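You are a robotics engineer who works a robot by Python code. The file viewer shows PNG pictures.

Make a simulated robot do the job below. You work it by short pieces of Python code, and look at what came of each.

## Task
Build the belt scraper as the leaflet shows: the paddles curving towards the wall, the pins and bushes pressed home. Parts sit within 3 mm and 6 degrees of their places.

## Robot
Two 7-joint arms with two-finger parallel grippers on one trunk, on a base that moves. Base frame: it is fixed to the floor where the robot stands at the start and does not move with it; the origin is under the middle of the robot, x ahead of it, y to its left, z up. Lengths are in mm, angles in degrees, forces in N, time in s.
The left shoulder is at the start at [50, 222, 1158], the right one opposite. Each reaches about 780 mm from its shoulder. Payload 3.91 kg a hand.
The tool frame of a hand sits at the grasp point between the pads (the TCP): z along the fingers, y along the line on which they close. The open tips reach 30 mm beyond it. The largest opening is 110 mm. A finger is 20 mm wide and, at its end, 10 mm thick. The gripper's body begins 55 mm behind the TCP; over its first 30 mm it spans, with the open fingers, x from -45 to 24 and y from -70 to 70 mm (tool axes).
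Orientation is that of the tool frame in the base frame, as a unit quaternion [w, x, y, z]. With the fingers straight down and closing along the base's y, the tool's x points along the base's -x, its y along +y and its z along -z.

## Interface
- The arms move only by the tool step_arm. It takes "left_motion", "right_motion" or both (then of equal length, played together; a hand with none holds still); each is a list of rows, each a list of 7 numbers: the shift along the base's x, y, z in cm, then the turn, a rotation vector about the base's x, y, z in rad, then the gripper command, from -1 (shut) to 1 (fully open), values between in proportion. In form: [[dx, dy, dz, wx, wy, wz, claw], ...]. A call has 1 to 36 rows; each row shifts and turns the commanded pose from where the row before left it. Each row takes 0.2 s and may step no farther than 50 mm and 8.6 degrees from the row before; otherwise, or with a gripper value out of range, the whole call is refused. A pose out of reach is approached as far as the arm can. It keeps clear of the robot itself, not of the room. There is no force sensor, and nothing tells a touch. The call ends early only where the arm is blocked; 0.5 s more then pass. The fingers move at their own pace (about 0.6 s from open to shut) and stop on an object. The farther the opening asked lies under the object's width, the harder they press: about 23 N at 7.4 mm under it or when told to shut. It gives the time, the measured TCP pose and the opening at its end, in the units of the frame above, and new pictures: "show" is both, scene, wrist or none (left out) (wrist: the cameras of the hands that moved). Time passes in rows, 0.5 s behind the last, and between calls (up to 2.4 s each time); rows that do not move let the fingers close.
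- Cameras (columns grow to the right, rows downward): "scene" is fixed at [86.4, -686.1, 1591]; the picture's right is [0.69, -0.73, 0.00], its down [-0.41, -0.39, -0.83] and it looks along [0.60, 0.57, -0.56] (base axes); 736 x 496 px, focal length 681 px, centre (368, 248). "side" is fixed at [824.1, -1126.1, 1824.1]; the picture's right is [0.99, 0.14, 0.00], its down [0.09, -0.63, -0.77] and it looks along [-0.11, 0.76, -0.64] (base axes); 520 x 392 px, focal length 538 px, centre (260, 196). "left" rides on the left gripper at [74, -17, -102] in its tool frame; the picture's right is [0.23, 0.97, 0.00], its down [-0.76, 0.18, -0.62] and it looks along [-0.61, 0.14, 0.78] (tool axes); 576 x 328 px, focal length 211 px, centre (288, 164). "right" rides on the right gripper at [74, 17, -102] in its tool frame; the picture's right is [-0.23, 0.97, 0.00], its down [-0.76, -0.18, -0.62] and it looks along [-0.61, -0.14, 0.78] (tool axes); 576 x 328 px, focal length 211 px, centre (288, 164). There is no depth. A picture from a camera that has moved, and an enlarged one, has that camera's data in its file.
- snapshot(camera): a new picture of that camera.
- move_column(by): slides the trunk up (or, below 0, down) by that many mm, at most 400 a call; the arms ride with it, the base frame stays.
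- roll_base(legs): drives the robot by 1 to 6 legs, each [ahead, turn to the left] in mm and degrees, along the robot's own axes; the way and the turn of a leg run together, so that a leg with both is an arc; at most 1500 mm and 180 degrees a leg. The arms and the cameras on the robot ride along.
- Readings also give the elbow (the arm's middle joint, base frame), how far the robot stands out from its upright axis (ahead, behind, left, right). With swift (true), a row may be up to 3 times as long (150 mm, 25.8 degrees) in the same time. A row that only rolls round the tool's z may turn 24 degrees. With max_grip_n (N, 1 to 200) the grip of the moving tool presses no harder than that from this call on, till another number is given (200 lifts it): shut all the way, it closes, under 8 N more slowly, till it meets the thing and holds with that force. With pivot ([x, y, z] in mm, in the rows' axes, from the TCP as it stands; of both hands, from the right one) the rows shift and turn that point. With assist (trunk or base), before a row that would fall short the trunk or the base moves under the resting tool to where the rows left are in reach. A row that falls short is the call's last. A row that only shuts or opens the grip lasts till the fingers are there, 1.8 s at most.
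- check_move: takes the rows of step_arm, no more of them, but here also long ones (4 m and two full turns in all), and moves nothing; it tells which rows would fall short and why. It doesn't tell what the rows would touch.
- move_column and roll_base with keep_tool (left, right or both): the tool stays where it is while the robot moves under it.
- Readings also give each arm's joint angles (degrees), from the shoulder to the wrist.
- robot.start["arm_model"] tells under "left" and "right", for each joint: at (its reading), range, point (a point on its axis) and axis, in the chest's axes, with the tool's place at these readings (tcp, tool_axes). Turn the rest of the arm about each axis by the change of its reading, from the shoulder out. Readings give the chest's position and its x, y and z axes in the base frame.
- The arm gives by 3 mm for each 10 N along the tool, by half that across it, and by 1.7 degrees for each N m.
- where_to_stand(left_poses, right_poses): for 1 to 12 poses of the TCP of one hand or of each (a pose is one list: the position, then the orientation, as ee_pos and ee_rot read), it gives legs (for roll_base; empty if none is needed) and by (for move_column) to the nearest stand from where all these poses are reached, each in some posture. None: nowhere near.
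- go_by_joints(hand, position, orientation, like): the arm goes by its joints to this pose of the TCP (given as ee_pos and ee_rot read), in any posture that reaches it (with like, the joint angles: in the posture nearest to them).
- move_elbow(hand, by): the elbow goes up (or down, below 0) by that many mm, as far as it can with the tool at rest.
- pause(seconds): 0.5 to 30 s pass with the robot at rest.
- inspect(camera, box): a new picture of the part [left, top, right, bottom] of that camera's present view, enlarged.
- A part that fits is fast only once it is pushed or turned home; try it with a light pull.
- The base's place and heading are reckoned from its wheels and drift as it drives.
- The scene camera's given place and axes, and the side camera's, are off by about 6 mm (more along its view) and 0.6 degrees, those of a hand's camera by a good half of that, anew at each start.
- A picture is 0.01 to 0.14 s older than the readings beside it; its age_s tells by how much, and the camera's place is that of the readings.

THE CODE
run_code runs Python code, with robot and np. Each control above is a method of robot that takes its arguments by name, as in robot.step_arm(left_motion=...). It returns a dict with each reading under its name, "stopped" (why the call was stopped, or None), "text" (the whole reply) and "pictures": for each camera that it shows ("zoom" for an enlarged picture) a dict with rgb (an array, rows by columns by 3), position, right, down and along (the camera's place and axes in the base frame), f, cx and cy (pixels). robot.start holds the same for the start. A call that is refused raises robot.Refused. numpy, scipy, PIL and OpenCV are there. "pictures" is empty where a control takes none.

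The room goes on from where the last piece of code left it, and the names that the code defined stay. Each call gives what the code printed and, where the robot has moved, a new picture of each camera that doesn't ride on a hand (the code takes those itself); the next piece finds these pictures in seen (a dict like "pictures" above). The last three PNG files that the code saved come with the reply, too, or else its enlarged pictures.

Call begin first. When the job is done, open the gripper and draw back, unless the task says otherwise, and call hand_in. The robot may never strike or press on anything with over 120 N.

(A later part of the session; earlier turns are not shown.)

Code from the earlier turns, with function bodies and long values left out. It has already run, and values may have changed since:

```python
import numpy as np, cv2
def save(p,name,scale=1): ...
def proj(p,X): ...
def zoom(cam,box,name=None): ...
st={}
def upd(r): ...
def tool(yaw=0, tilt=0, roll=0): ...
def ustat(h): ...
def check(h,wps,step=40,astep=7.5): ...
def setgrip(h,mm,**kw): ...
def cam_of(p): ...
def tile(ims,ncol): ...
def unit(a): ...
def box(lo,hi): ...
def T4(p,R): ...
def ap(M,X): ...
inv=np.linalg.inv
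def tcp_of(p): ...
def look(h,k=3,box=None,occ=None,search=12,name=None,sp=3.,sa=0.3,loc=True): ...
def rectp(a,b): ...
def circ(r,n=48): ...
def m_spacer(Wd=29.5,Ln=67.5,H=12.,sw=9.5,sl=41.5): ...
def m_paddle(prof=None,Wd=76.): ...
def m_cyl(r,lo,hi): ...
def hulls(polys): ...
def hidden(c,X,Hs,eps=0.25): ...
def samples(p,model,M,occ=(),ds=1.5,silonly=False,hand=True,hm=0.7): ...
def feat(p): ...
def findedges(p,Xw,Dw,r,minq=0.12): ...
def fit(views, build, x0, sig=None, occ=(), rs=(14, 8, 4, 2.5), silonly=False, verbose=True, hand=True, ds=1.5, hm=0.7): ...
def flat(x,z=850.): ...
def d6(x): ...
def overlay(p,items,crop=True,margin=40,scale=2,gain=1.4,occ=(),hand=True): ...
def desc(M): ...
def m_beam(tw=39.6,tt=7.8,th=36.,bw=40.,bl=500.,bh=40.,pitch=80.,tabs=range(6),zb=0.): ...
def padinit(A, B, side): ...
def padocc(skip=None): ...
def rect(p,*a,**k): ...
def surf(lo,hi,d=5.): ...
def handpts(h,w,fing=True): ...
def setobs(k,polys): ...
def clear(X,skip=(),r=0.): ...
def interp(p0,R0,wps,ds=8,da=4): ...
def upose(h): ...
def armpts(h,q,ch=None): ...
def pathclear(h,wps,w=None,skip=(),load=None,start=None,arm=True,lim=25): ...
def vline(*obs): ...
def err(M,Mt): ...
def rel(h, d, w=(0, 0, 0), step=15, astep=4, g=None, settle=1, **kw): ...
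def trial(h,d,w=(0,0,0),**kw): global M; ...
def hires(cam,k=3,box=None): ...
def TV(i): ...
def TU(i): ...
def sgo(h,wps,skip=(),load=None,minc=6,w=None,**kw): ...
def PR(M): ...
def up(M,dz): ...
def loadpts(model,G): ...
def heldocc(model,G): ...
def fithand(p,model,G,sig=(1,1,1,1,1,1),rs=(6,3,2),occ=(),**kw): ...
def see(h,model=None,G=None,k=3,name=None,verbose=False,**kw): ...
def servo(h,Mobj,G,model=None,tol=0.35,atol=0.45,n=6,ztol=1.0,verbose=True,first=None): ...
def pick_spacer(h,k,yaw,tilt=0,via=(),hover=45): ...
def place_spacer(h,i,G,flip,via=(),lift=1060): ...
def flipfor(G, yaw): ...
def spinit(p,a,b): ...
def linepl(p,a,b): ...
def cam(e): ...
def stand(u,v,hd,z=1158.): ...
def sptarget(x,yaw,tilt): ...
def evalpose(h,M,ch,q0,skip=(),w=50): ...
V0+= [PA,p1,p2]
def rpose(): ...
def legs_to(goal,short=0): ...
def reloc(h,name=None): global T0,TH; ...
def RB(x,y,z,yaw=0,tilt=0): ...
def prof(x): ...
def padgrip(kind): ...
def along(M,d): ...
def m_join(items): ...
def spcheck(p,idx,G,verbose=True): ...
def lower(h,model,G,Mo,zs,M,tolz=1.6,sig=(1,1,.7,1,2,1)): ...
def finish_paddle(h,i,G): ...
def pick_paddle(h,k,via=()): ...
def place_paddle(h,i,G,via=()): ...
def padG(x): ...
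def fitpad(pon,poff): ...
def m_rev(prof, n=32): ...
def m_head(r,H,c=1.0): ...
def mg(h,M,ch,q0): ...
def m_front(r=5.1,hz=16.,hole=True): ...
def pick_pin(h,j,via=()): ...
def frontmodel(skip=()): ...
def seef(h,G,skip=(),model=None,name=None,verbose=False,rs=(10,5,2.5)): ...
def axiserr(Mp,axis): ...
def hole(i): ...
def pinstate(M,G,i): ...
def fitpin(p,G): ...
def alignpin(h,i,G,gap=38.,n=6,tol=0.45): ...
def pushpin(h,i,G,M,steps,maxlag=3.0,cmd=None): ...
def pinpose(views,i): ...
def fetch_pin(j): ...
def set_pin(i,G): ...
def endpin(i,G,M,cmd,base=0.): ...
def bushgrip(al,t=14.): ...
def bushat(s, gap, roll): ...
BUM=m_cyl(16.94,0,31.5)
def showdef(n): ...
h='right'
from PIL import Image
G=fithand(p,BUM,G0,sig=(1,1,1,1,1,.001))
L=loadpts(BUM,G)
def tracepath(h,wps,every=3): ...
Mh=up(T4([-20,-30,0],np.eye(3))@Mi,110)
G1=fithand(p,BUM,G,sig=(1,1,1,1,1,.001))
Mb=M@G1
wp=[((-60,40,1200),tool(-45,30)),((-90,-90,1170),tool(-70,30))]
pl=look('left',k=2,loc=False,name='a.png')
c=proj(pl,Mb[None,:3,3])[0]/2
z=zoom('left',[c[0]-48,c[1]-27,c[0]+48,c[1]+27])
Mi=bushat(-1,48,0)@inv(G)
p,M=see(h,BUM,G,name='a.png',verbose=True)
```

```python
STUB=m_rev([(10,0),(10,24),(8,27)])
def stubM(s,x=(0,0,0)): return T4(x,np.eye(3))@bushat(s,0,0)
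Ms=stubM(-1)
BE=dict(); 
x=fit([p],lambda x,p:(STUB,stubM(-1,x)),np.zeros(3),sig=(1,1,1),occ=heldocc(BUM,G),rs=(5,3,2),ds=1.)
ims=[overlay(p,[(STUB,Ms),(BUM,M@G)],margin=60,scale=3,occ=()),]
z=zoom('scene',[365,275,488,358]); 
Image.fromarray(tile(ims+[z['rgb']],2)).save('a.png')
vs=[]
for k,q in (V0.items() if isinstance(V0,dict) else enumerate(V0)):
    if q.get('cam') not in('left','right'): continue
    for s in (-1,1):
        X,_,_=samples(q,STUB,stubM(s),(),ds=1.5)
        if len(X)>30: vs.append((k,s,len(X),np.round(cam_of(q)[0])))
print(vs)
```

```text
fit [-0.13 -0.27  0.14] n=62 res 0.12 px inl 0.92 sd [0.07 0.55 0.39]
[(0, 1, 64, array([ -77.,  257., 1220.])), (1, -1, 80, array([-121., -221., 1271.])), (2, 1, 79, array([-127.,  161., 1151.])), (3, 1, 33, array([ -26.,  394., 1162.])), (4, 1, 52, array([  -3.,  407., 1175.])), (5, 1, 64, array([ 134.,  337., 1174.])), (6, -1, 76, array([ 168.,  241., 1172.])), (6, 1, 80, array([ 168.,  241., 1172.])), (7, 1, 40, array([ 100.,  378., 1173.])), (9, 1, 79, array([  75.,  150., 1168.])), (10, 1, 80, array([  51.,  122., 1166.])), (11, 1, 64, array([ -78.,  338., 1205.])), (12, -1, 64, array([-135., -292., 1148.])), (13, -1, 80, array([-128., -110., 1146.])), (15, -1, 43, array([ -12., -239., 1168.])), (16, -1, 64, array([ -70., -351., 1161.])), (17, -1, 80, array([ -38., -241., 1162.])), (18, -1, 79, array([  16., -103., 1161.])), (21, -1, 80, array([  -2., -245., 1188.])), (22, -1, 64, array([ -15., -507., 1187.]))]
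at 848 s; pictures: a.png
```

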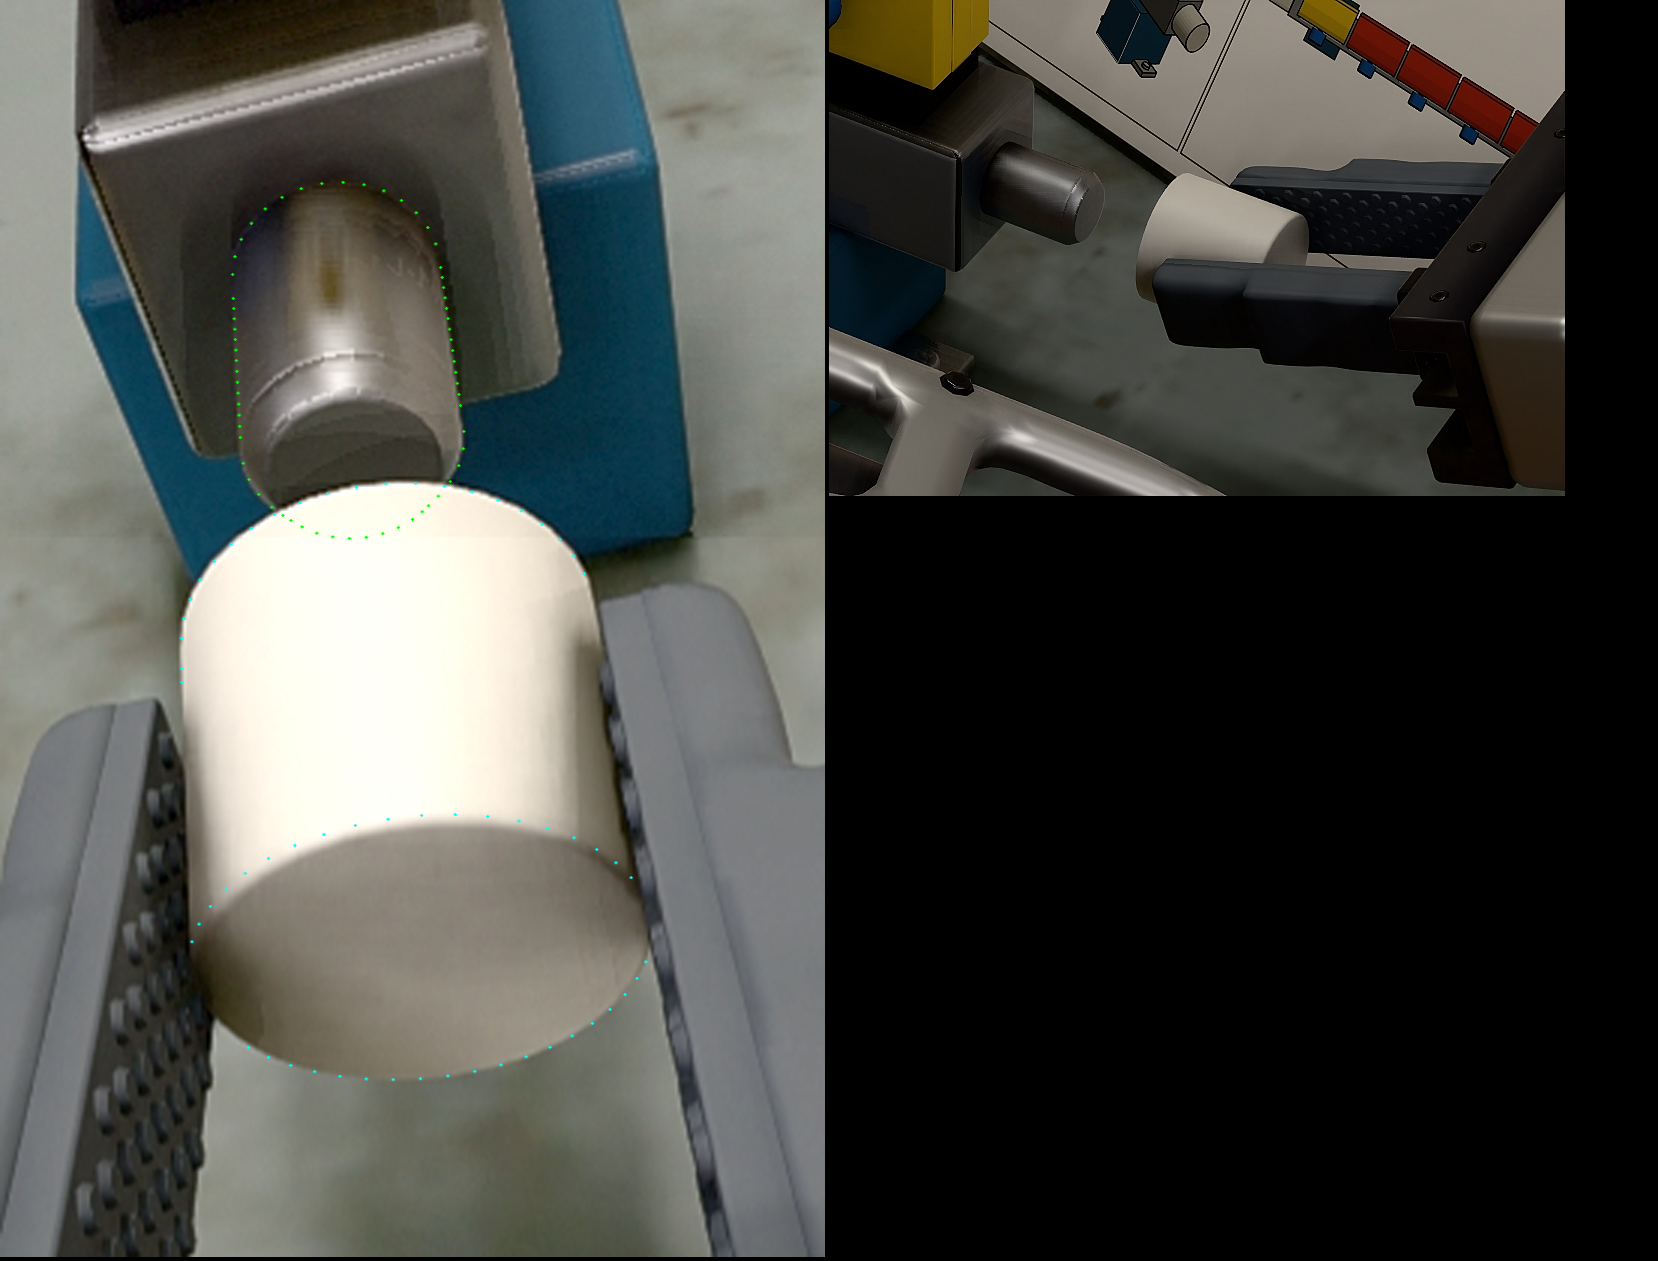

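```python
SX={}
for s,ks in ((-1,(1,12,13,16,17,21,22)),(1,(0,2,4,5,9,11))):
    SX[s]=fit([V0[k] for k in ks]+([p] if s<0 else []),lambda x,p:(STUB,stubM(s,x)),np.zeros(3),sig=(1,1,1),occ=lambda q:(heldocc(BUM,G)(q) if q is p else [])+[box(-20,20,-250,250,910,950)] if False else (heldocc(BUM,G)(q) if q is p else []),rs=(4,2.5,2),ds=1.)
s=-1
def bushstate(M,G,s):
    Mb=M@G; ref=bushat(s,0,0); a=Mb[:3,2]
    c=np.array([0.13+SX[s][0],0,930+SX[s][2]])
    mouth=Mb[:3,3]; end=ap(Mb,np.array([[0,0,31.5]]))[0]
    return dict(gap=s*mouth[1]-250.3,mouth=(c-mouth)*[1,0,1],end=(c-end)*[1,0,1],w=np.degrees(np.cross(a,[0,s,0])))
tgt=lambda gap:T4(SX[s]*[1,0,1],np.eye(3))@bushat(s,gap,0)
d,w=err(M@G,tgt(34)); rel(h,d,step=5)
p,M=servo(h,tgt(30.5),G,BUM,tol=0.4,ztol=0.35,n=4)
print(bushstate(M,G,s)); save(p,'a.png')
```

```text
fit [-0.12  0.13 -0.26] n=627 res 0.43 px inl 0.92 sd [0.03 0.04 0.08]
fit [ 0.08 -0.09 -0.08] n=418 res 0.31 px inl 0.98 sd [0.04 0.05 0.08]
  servo [ 1.3   4.13 -0.04] [ 0.15 -0.14  0.06] n 211
  servo [-0.23  0.77 -0.09] [ 0.15 -0.11  0.06] n 206
  servo [0.29 0.04 0.05] [ 0.16 -0.15  0.05] n 210
{'gap': np.float64(30.54181436967025), 'mouth': array([0.29, 0.  , 0.05]), 'end': array([ 0.32,  0.  , -0.04]), 'w': array([0.17, 0.  , 0.05])}
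at 852 s; pictures: scene, side, a.png
```

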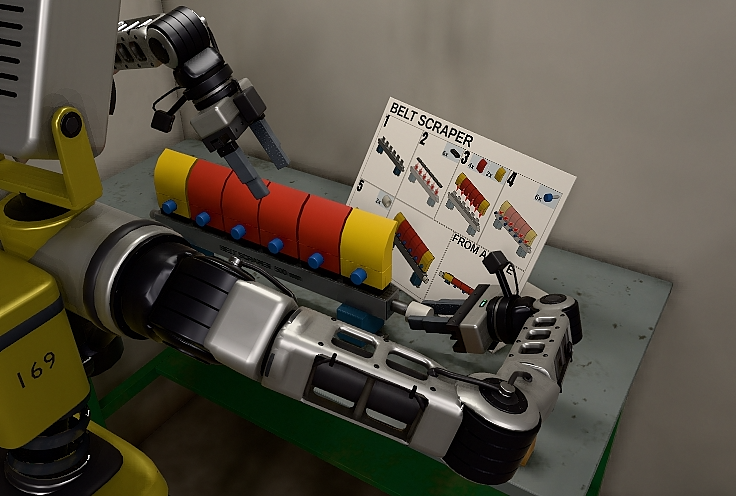

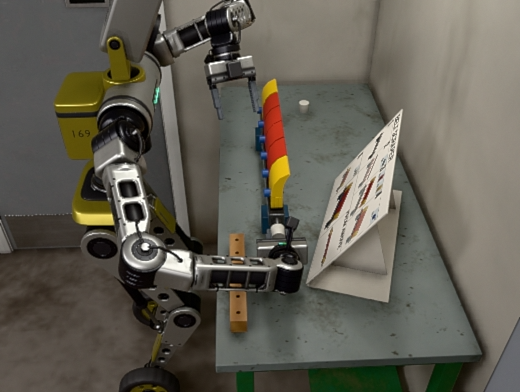

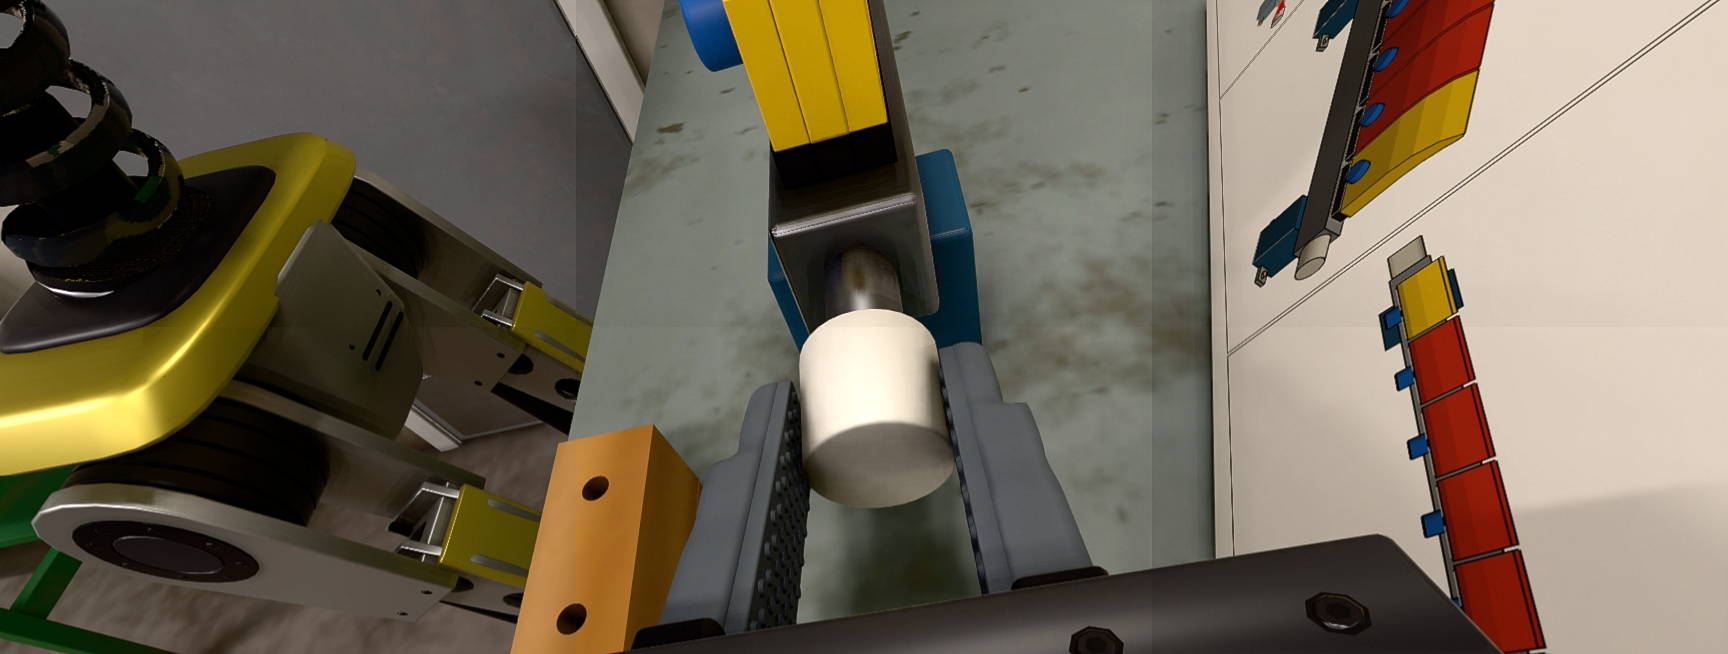

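```python
def fitbush(p,G):
    M=tcp_of(p)
    return fit([p],lambda x,p:(BUM,M@G@d6(x)),np.zeros(6),sig=(1,.5,3,.5,1,.001),rs=(8,4,2),silonly=True,verbose=False,ds=0.8)
def pushbush(h,s,G,M,steps,maxlag=3.0,cmd=None,gl=0.35):
    b=bushstate(M,G,s); cmd=b['gap'] if cmd is None else cmd
    for g in steps:
        lat=(b['mouth']+b['end'])/2*gl
        rel(h,lat+[0,-s*(cmd-g),0],step=2.5); cmd=g
        p,M=see(h,BUM,G); b=bushstate(M,G,s); x=fitbush(p,G); b2=bushstate(M,G@d6(x),s)
        print('asked %.1f hand gap %.2f bush gap %.2f'%(g,b['gap'],b2['gap']),'lat',b['mouth'][[0,2]],'w',b['w'],'in hand',x[:5],'w',st[h+'_grip_width'],'n',p['loc'])
        if not p['loc'] or b['gap']-g>maxlag or abs(x[2])>1.5 or abs(x[0])>1.5: print('resistance'); break
    return p,M,cmd
print(fitbush(p,G))
p,M,cmd=pushbush(h,s,G,M,[27,24,21,18,14,10,7])
z=zoom('scene',[365,275,488,358]); save(z,'b.png'); save(p,'a.png')
```

```text
[-0.06  0.03  0.01  0.07 -0.21 -0.  ]
asked 27.0 hand gap 27.12 bush gap 27.13 lat [-0.17  0.1 ] w [0.15 0.   0.03] in hand [-0.06  0.03  0.01  0.07 -0.2 ] w 32.7 n 205
asked 24.0 hand gap 23.52 bush gap 23.57 lat [-0.54 -0.88] w [0.12 0.   0.01] in hand [-0.12  0.02  0.06  0.04 -0.26] w 32.7 n 207
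asked 21.0 hand gap 21.05 bush gap 21.12 lat [-0.17 -0.08] w [0.1 0.  0. ] in hand [-0.12  0.04  0.07  0.05 -0.24] w 32.7 n 207
asked 18.0 hand gap 18.19 bush gap 18.29 lat [-0.32 -0.21] w [ 0.14  0.   -0.  ] in hand [-0.13  0.02  0.1   0.01 -0.25] w 32.7 n 203
asked 14.0 hand gap 14.08 bush gap 14.21 lat [ 0.24 -0.08] w [0.11 0.   0.01] in hand [-0.18  0.03  0.13  0.   -0.27] w 32.7 n 200
asked 10.0 hand gap 10.59 bush gap 10.73 lat [ 0.33 -0.14] w [0.09 0.   0.06] in hand [-0.21  0.03  0.13 -0.01 -0.31] w 32.7 n 203
asked 7.0 hand gap 7.05 bush gap 7.19 lat [-0.08  0.  ] w [0.12 0.   0.  ] in hand [-0.2   0.04  0.15 -0.01 -0.25] w 32.7 n 199
at 861 s; pictures: scene, side, b.png, a.png
```

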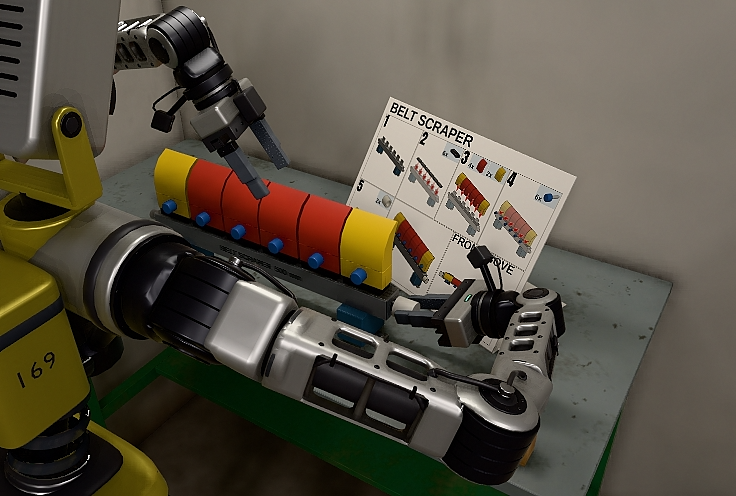

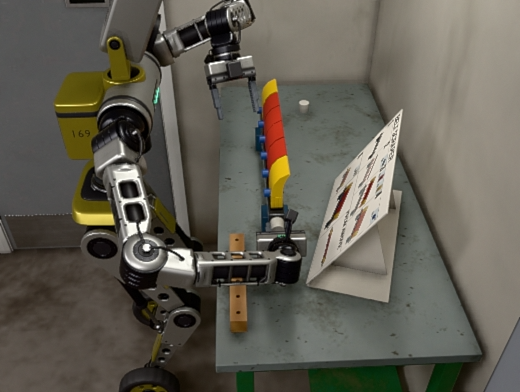

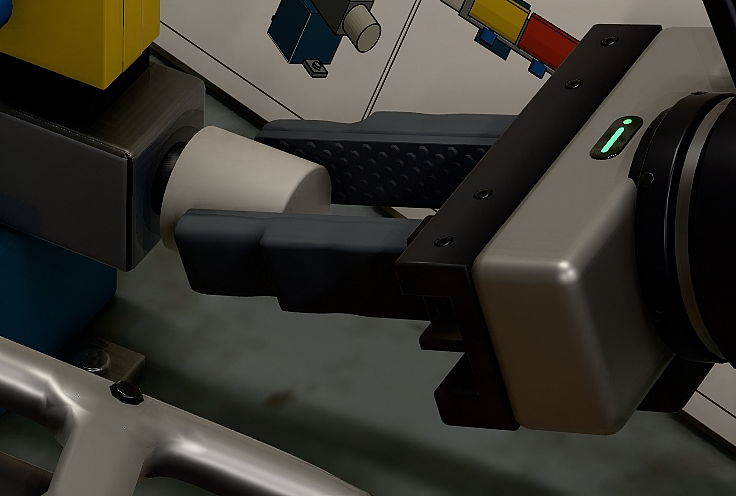

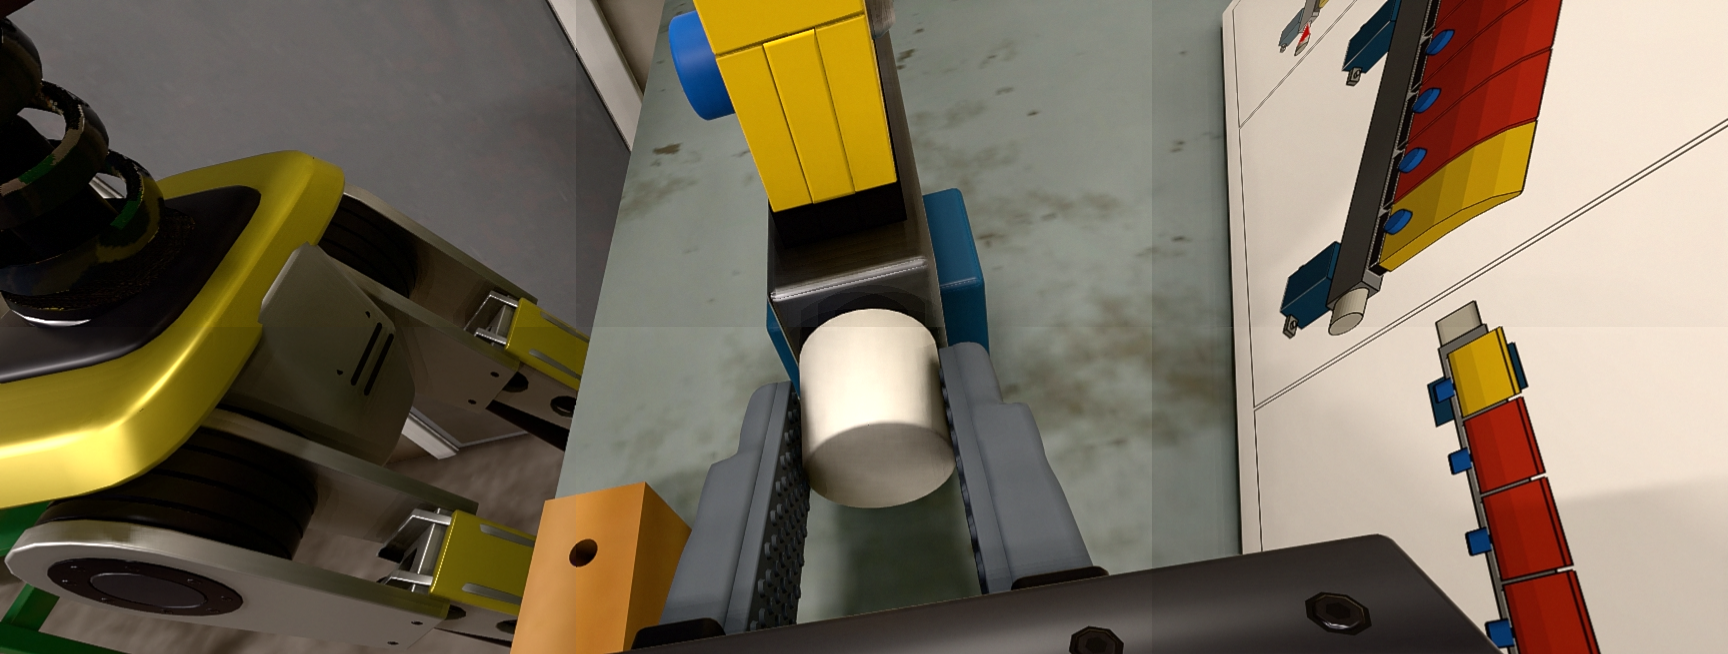

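```python
p,M,cmd=pushbush(h,s,G,M,[5,3,1,-1,-3,-5],maxlag=5.5,cmd=cmd,gl=0.15)
z=zoom('scene',[365,275,488,358]); save(z,'b.png',1.5); save(p,'a.png'); print(cmd)
```

```text
asked 5.0 hand gap 5.06 bush gap 5.21 lat [-0.22 -0.07] w [ 0.12  0.   -0.02] in hand [-0.23  0.02  0.15 -0.02 -0.17] w 32.7 n 200
asked 3.0 hand gap 3.53 bush gap 3.68 lat [ 0.37 -0.36] w [0.12 0.   0.05] in hand [-0.22  0.03  0.15 -0.01 -0.19] w 32.7 n 198
asked 1.0 hand gap 1.50 bush gap 1.62 lat [-0.1  -0.14] w [ 0.15  0.   -0.02] in hand [-0.16  0.02  0.12 -0.   -0.13] w 32.7 n 199
asked -1.0 hand gap 0.73 bush gap 0.84 lat [ 0.   -0.59] w [0.18 0.   0.21] in hand [-0.13  0.06  0.12  0.04 -0.18] w 32.7 n 196
asked -3.0 hand gap 0.77 bush gap 0.87 lat [-0.08 -0.56] w [0.2  0.   0.15] in hand [-0.14  0.06  0.1   0.03 -0.16] w 32.5 n 199
asked -5.0 hand gap 0.78 bush gap 0.90 lat [-0.01 -0.5 ] w [0.28 0.   0.12] in hand [-0.2   0.06  0.12  0.04 -0.14] w 32.5 n 200
resistance
-5
at 867 s; pictures: scene, side, b.png, a.png
```

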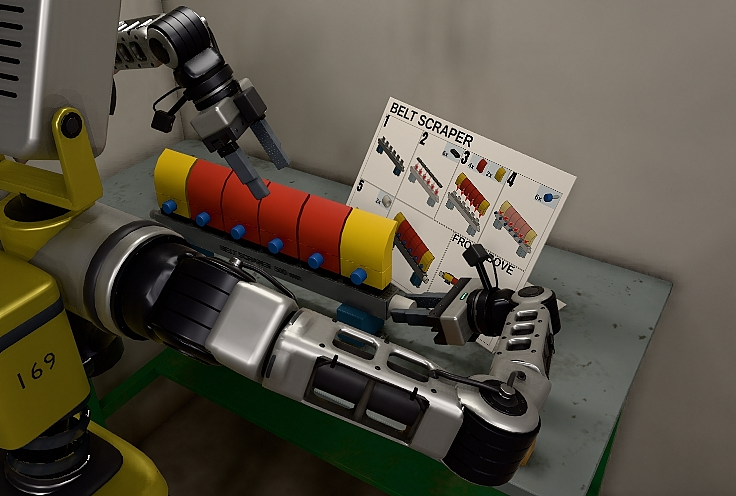

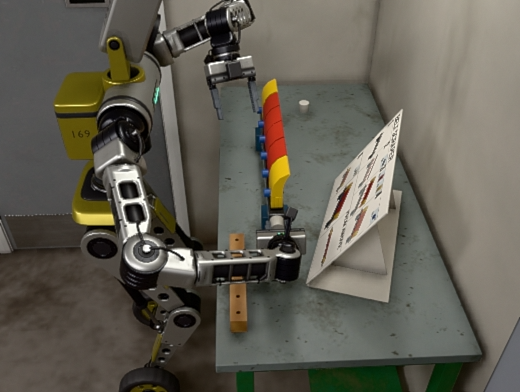

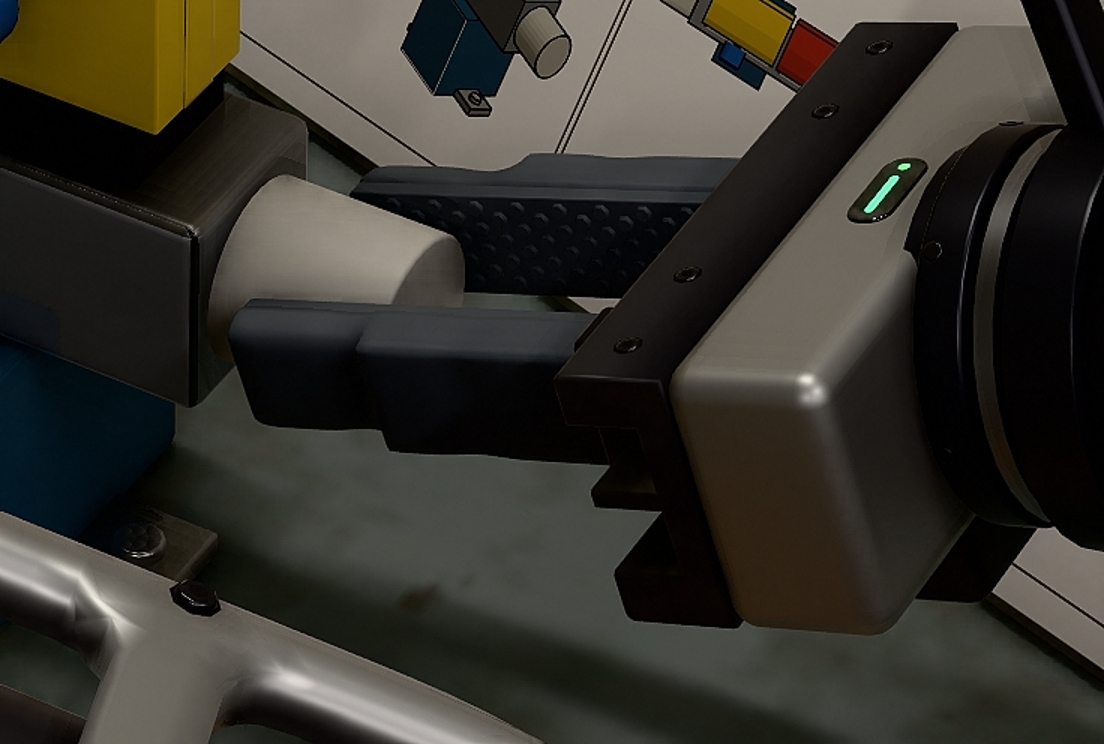

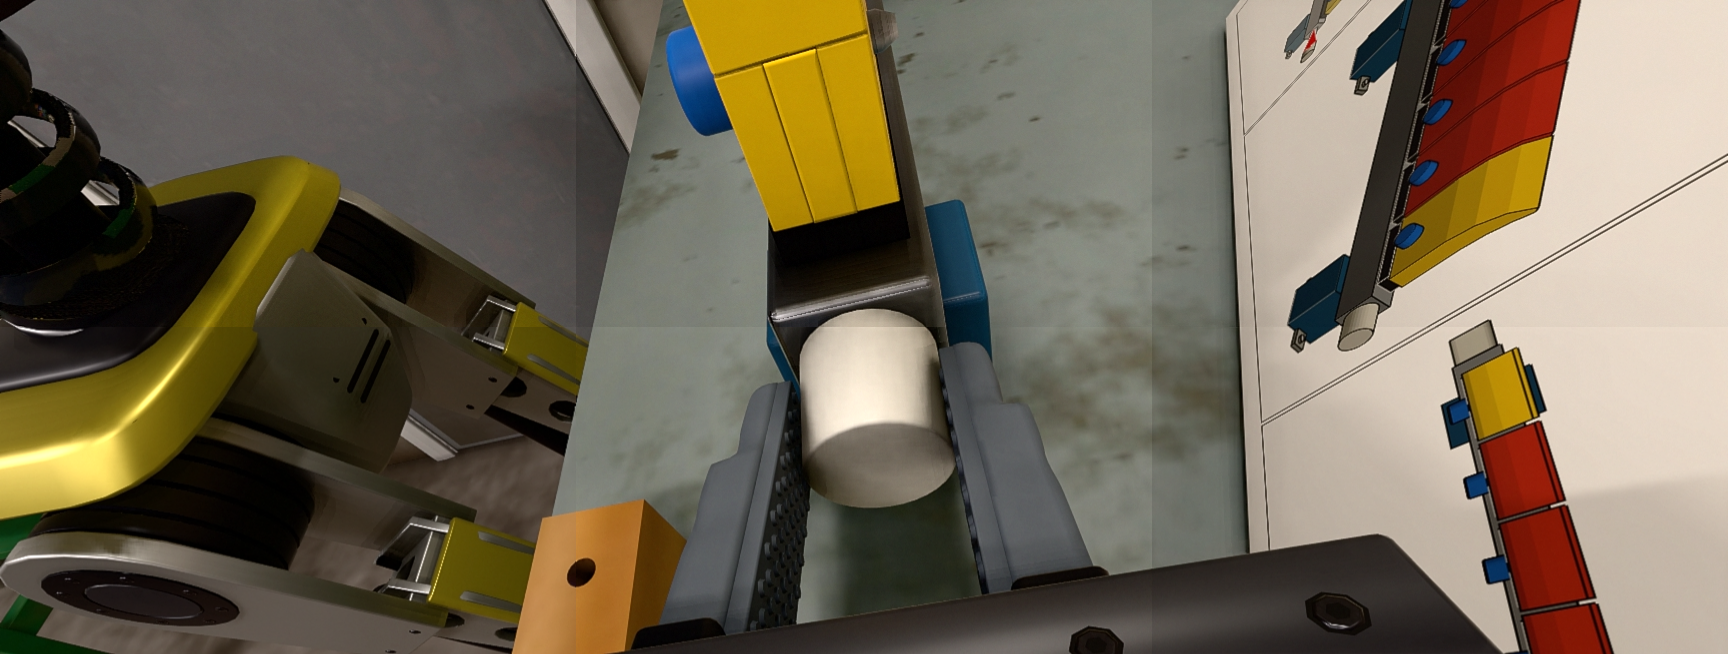

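```python
p,M,cmd=pushbush(h,s,G,M,[-7,-8.5],maxlag=10,cmd=cmd,gl=0.)
print('pull')
p,M,cmd=pushbush(h,s,G,M,[-2,0.7,2.2,3.2],maxlag=10,cmd=cmd,gl=0.)
z=zoom('scene',[365,275,488,358]); save(z,'b.png',1.5); print(cmd)
```

```text
asked -7.0 hand gap 0.74 bush gap 0.85 lat [ 0.   -0.43] w [0.43 0.   0.15] in hand [-0.23  0.07  0.11  0.03 -0.04] w 32.5 n 199
asked -8.5 hand gap 0.70 bush gap 0.79 lat [ 0.03 -0.38] w [0.51 0.   0.22] in hand [-0.27  0.04  0.09 -0.    0.05] w 32.5 n 198
pull
asked -2.0 hand gap 0.77 bush gap 0.89 lat [-0.06 -0.43] w [0.4  0.   0.19] in hand [-0.26  0.04  0.12 -0.    0.01] w 32.5 n 200
asked 0.7 hand gap 0.76 bush gap 0.89 lat [-0.04 -0.48] w [0.27 0.   0.23] in hand [-0.24  0.04  0.13  0.01 -0.08] w 32.5 n 198
asked 2.2 hand gap 0.77 bush gap 0.93 lat [-0.05 -0.55] w [0.21 0.   0.27] in hand [-0.21  0.03  0.17  0.   -0.13] w 32.5 n 198
asked 3.2 hand gap 0.76 bush gap 0.90 lat [-0.12 -0.59] w [0.08 0.   0.27] in hand [-0.14  0.01  0.14  0.01 -0.18] w 32.5 n 195
3.2
at 873 s; pictures: scene, side, b.png
```

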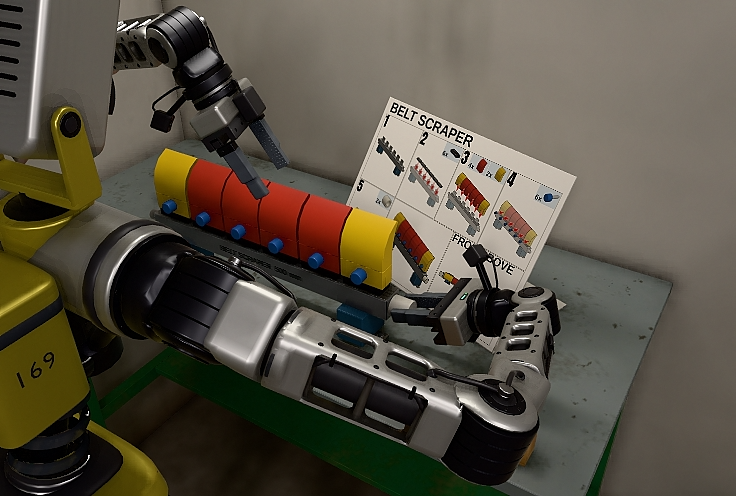

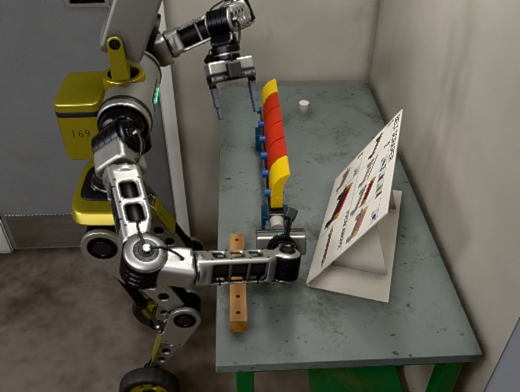

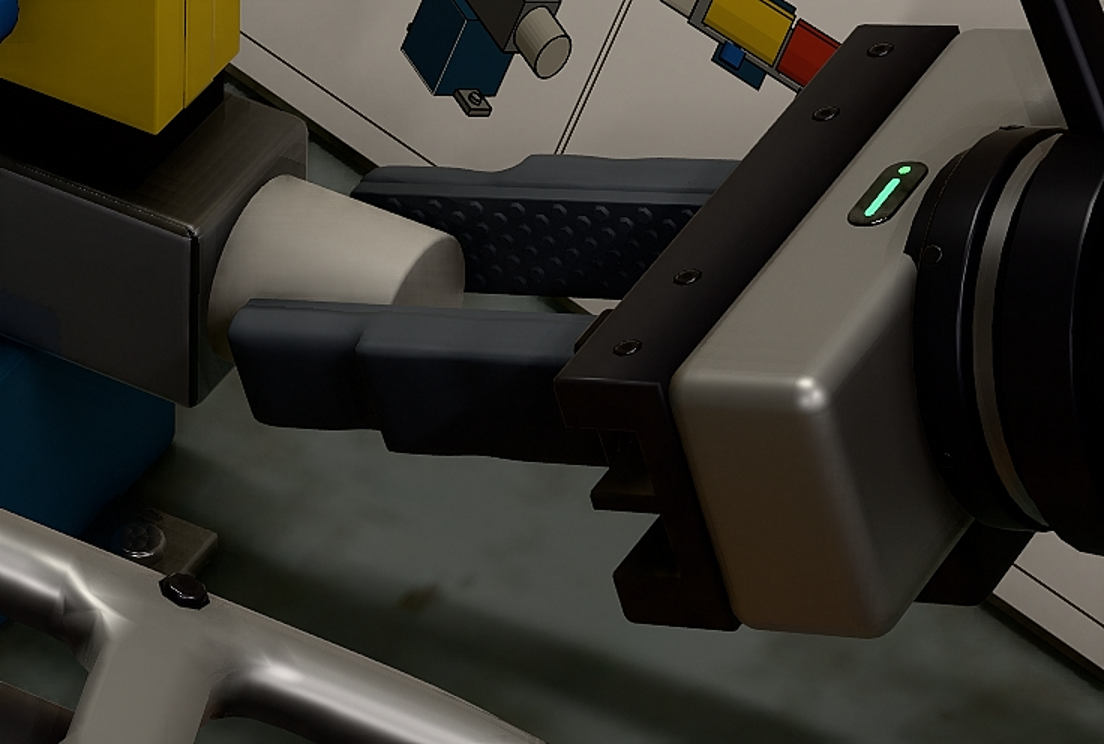

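```python
p,M,cmd=pushbush(h,s,G,M,[-6,0.3],maxlag=10,cmd=cmd,gl=0.)
setgrip(h,40); setgrip(h,52)
rel(h,[0,-35,8],step=8)
p,M=see(h,name='a.png',verbose=True)
PB={}
def fitseat(views,s,verbose=True,occ=()):
    return fit(views,lambda x,p:(BUM,bushat(s,0,0)@d6(np.r_[x,0])),np.array([0,0,0.5,0,0]),sig=(1,1,3,1.5,1.5),rs=(6,3,2),silonly=True,ds=0.8,verbose=verbose,occ=occ)
x=fitseat([p],s); PB[s]=[p]
Image.fromarray(overlay(p,[(BUM,bushat(s,0,0)@d6(np.r_[x,0]))],margin=70,scale=3)).save('b.png')
```

```text
asked -6.0 hand gap 0.75 bush gap 0.90 lat [-0.07 -0.46] w [0.37 0.   0.27] in hand [-0.27  0.    0.15 -0.02 -0.04] w 32.7 n 198
asked 0.3 hand gap 0.78 bush gap 0.94 lat [-0.04 -0.49] w [0.26 0.   0.28] in hand [-0.26  0.02  0.17 -0.01 -0.06] w 32.7 n 196
right width 39.4
right width 51.5
loc n=180 res 0.05 shift [ 0.94 -0.18  0.27 -0.04  0.15  0.  ] sd [0.34 0.13 0.21]
fit [-0.42 -0.04  1.04 -0.16 -0.72] n=166 res 0.13 px inl 1.00 sd [0.18 0.07 0.17 0.22 0.75]
at 880 s; pictures: scene, side, a.png, b.png
```

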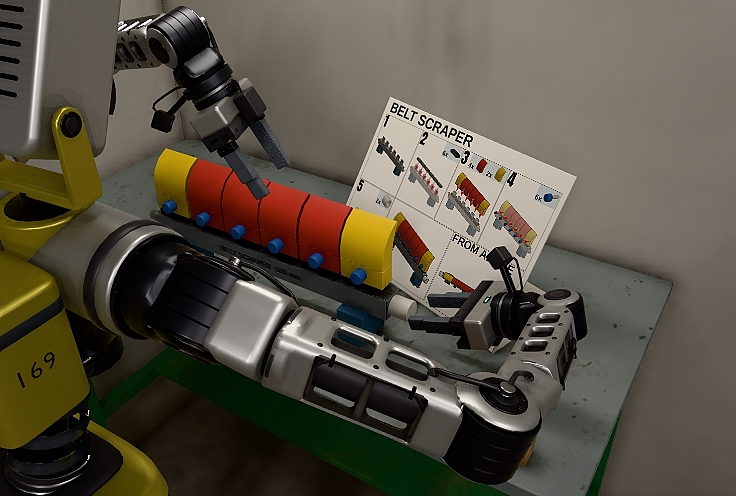

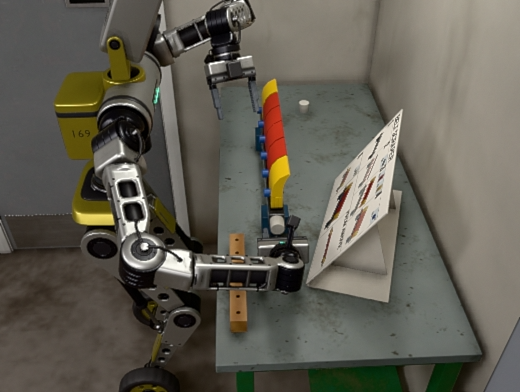

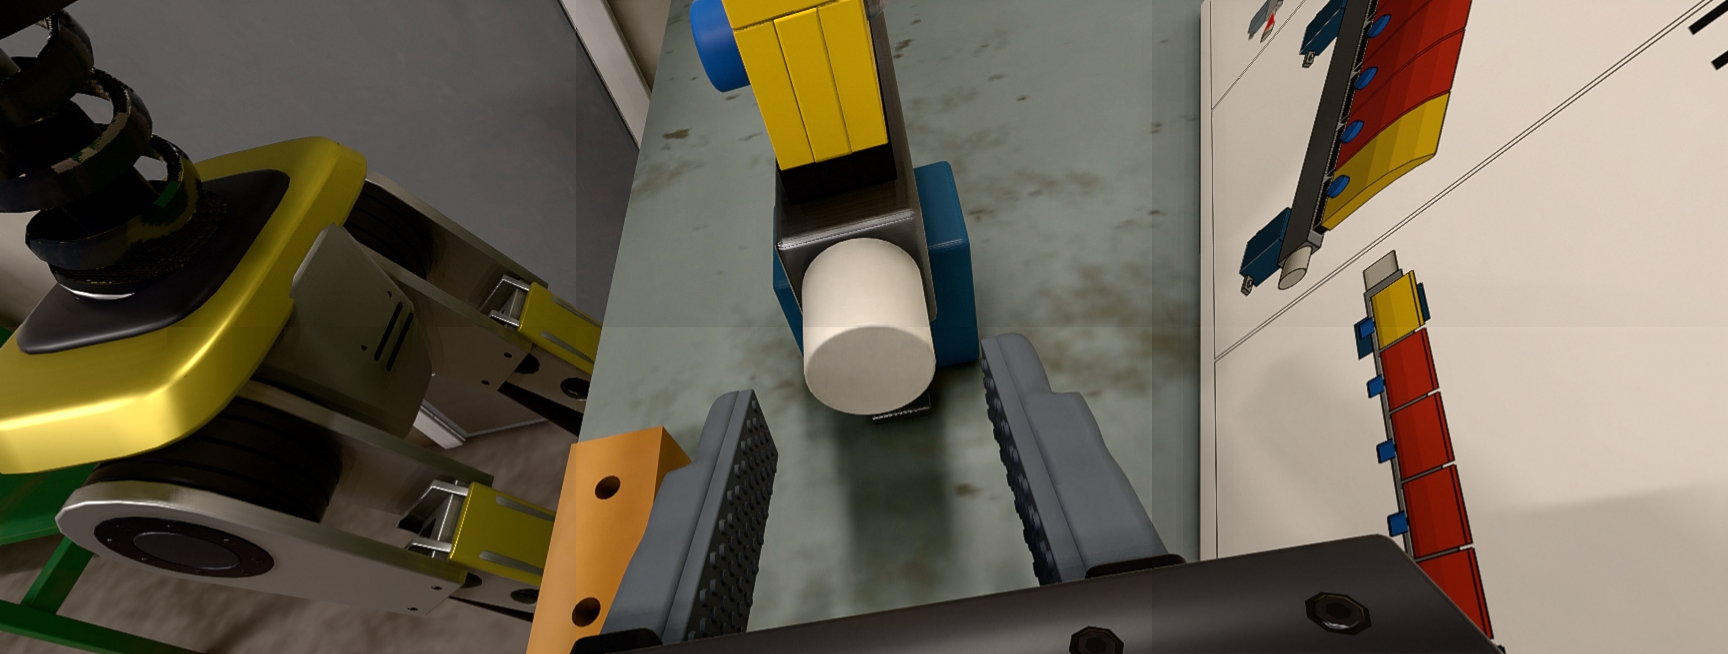

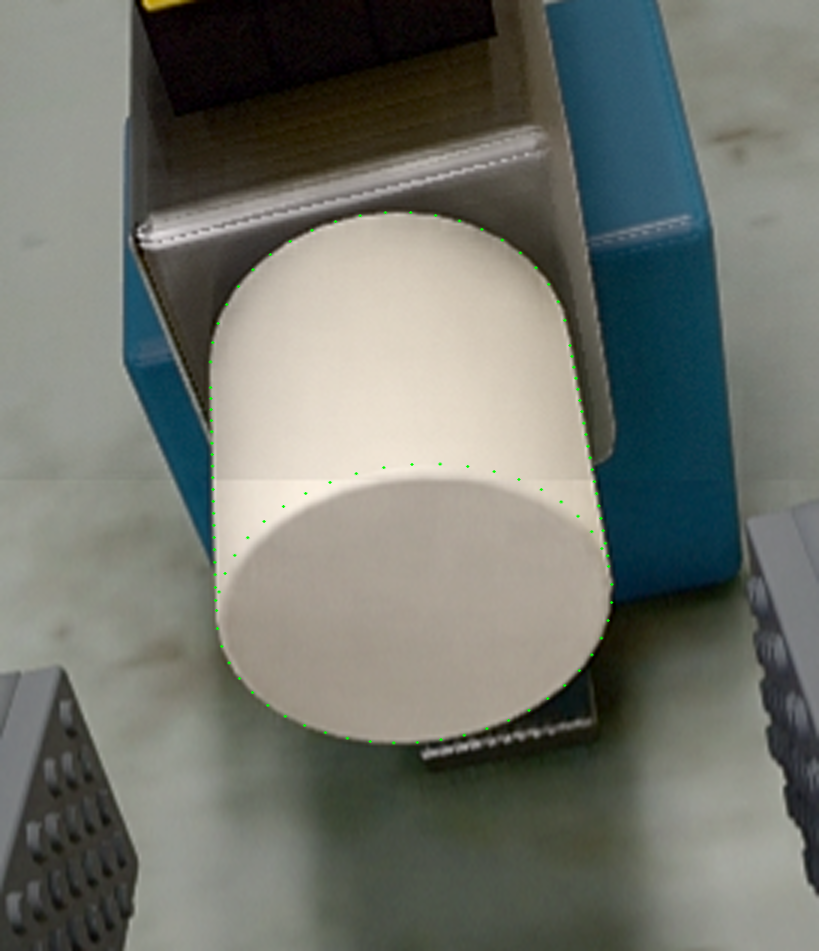

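```python
setobs('bushR',[ap(bushat(-1,1,0),BUM['S'][0])])
sgo('left',[((-60,40,1200),tool(-45,30)),((-3,220,1200),tool(-10,25))])
p0,R0=upose(h)
wps=[(p0+[0,-15,20],R0),PR(Mh),((-60,-300,1110),tool(-20,-5)),((-90,-268,1060),tool(0,15)),((-75,-268,1000),tool(0,20))]
print(tracepath(h,wps)); sgo(h,wps)
p,M=see(h,name='a.png',verbose=True); PB[s].append(p)
x=fitseat(PB[s],s)
c=proj(p,np.array([[0,-258,930.]]))[0]/3
z=zoom(h,[c[0]-48,c[1]-27,c[0]+48,c[1]+27]); save(z,'b.png',2); print(cam_of(p)[0])
```

```text
left uvz=[  -3.16  220.93 1199.2 ] z=[0.417, -0.076, -0.906] x=[-0.893, 0.154, -0.424] w=79.9 j=[111.9, 59.1, -70.7, 115.5, 98.6, -102.2, 48.6] elb=[-202.63  456.14 1224.1 ] chest=[-402.74  -12.43 1158.3 ] err 1.2 0.2
(array([ 98.,  78., -92., 142.,  78., -84.,  65.]), 2.0, 11.1)
clear {'bushR': 14.4, 'beam': 15.9}
right uvz=[ -76.44 -270.72 1011.7 ] z=[0.318, 0.005, -0.948] x=[-0.948, -0.004, -0.318] w=51.5 j=[82.7, 78.5, -72.4, 143.5, 81.0, -89.2, 64.3] elb=[-274.33 -519.4  1150.5 ] chest=[-404.03  -11.77 1156.2 ] err 12.1 1.5
Traceback (most recent call last):
  File "code119", line 5, in <module>
    print(tracepath(h,wps)); sgo(h,wps)
                             ~~~^^^^^^^
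RuntimeError: move short: None 12.1 1.5
t: 887.0
left_ee_pos: [626.9, 328.1, 1198.9]
left_ee_rot: [0.217, -0.011, 0.976, 0.002]
left_grip_width: 79.9
left_joint angles: [112.6, 58.8, -70.9, 115.1, 98.9, -102.4, 48.4]
left_elbow: [389.6, 521.1, 1226.3]
right_ee_pos: [651.4, -168.0, 1011.7]
right_ee_rot: [0.16, -0.099, 0.982, 0.018]
right_grip_width: 51.5
right_joint angles: [82.7, 78.5, -72.4, 143.5, 81.0, -89.2, 64.3]
right_elbow: [505.8, -450.5, 1150.5]
right hand out of reach, approached as far as the arm can: row 23 (row 23: joint 4 at its end (1 is at the shoulder); short by 11.0 mm and 1.0 degrees)
right joints allow a turn about the tool's z of: [100.0, -230.0]
trunk travel left (down, up): [-401.0, 81.0]
robot x, y, heading: [281.5, 20.3, 11.5]
stands out: [431.0, 293.0, 535.0, 571.0]
chest position: [279.6, 22.1, 1156.2]
chest axes: [[0.9801, 0.1985, 0.0001], [-0.1985, 0.9801, -0.0001], [-0.0001, 0.0001, 1.0]]
at 887 s; pictures: scene, side
```

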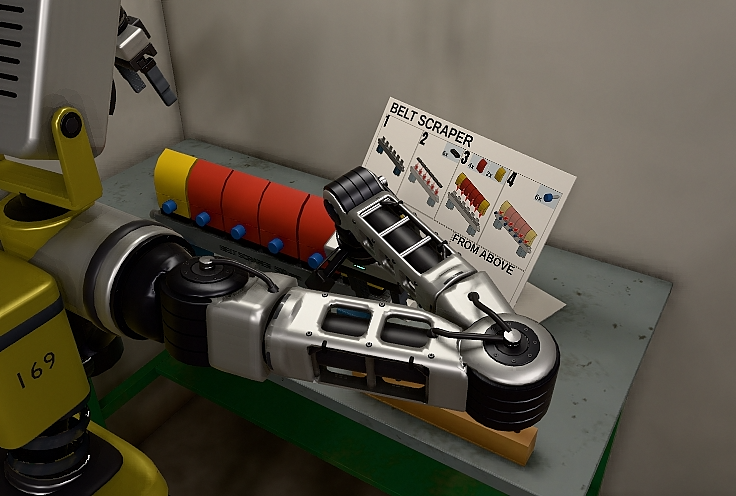

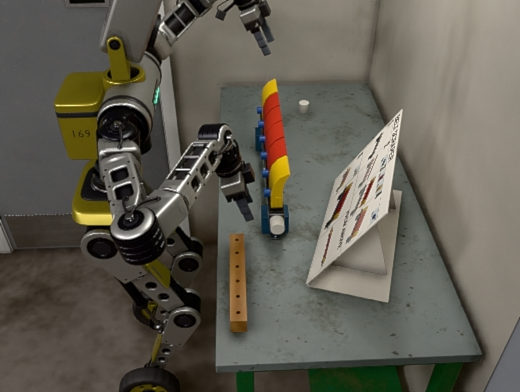

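```python
upd(robot.pause(seconds=0.5))
p,M=see(h,name='a.png',verbose=True); 
if p['loc']: PB[s].append(p)
x=fitseat(PB[s],s)
c=proj(p,np.array([[0,-258,930.]]))[0]/3
z=zoom(h,[c[0]-48,c[1]-27,c[0]+48,c[1]+27]); save(z,'b.png',2); print(cam_of(p)[0])
```

```text
loc n=503 res 0.07 shift [-0.88 -1.56 -0.09  0.08 -0.03 -0.08] sd [0.11 0.11 0.12]
fit [-0.17 -0.07  0.56  0.02  0.12] n=316 res 0.22 px inl 1.00 sd [0.07 0.06 0.06 0.18 0.29]
[-179.48 -257.3  1084.21]
at 888 s; pictures: scene, side, a.png, b.png
```

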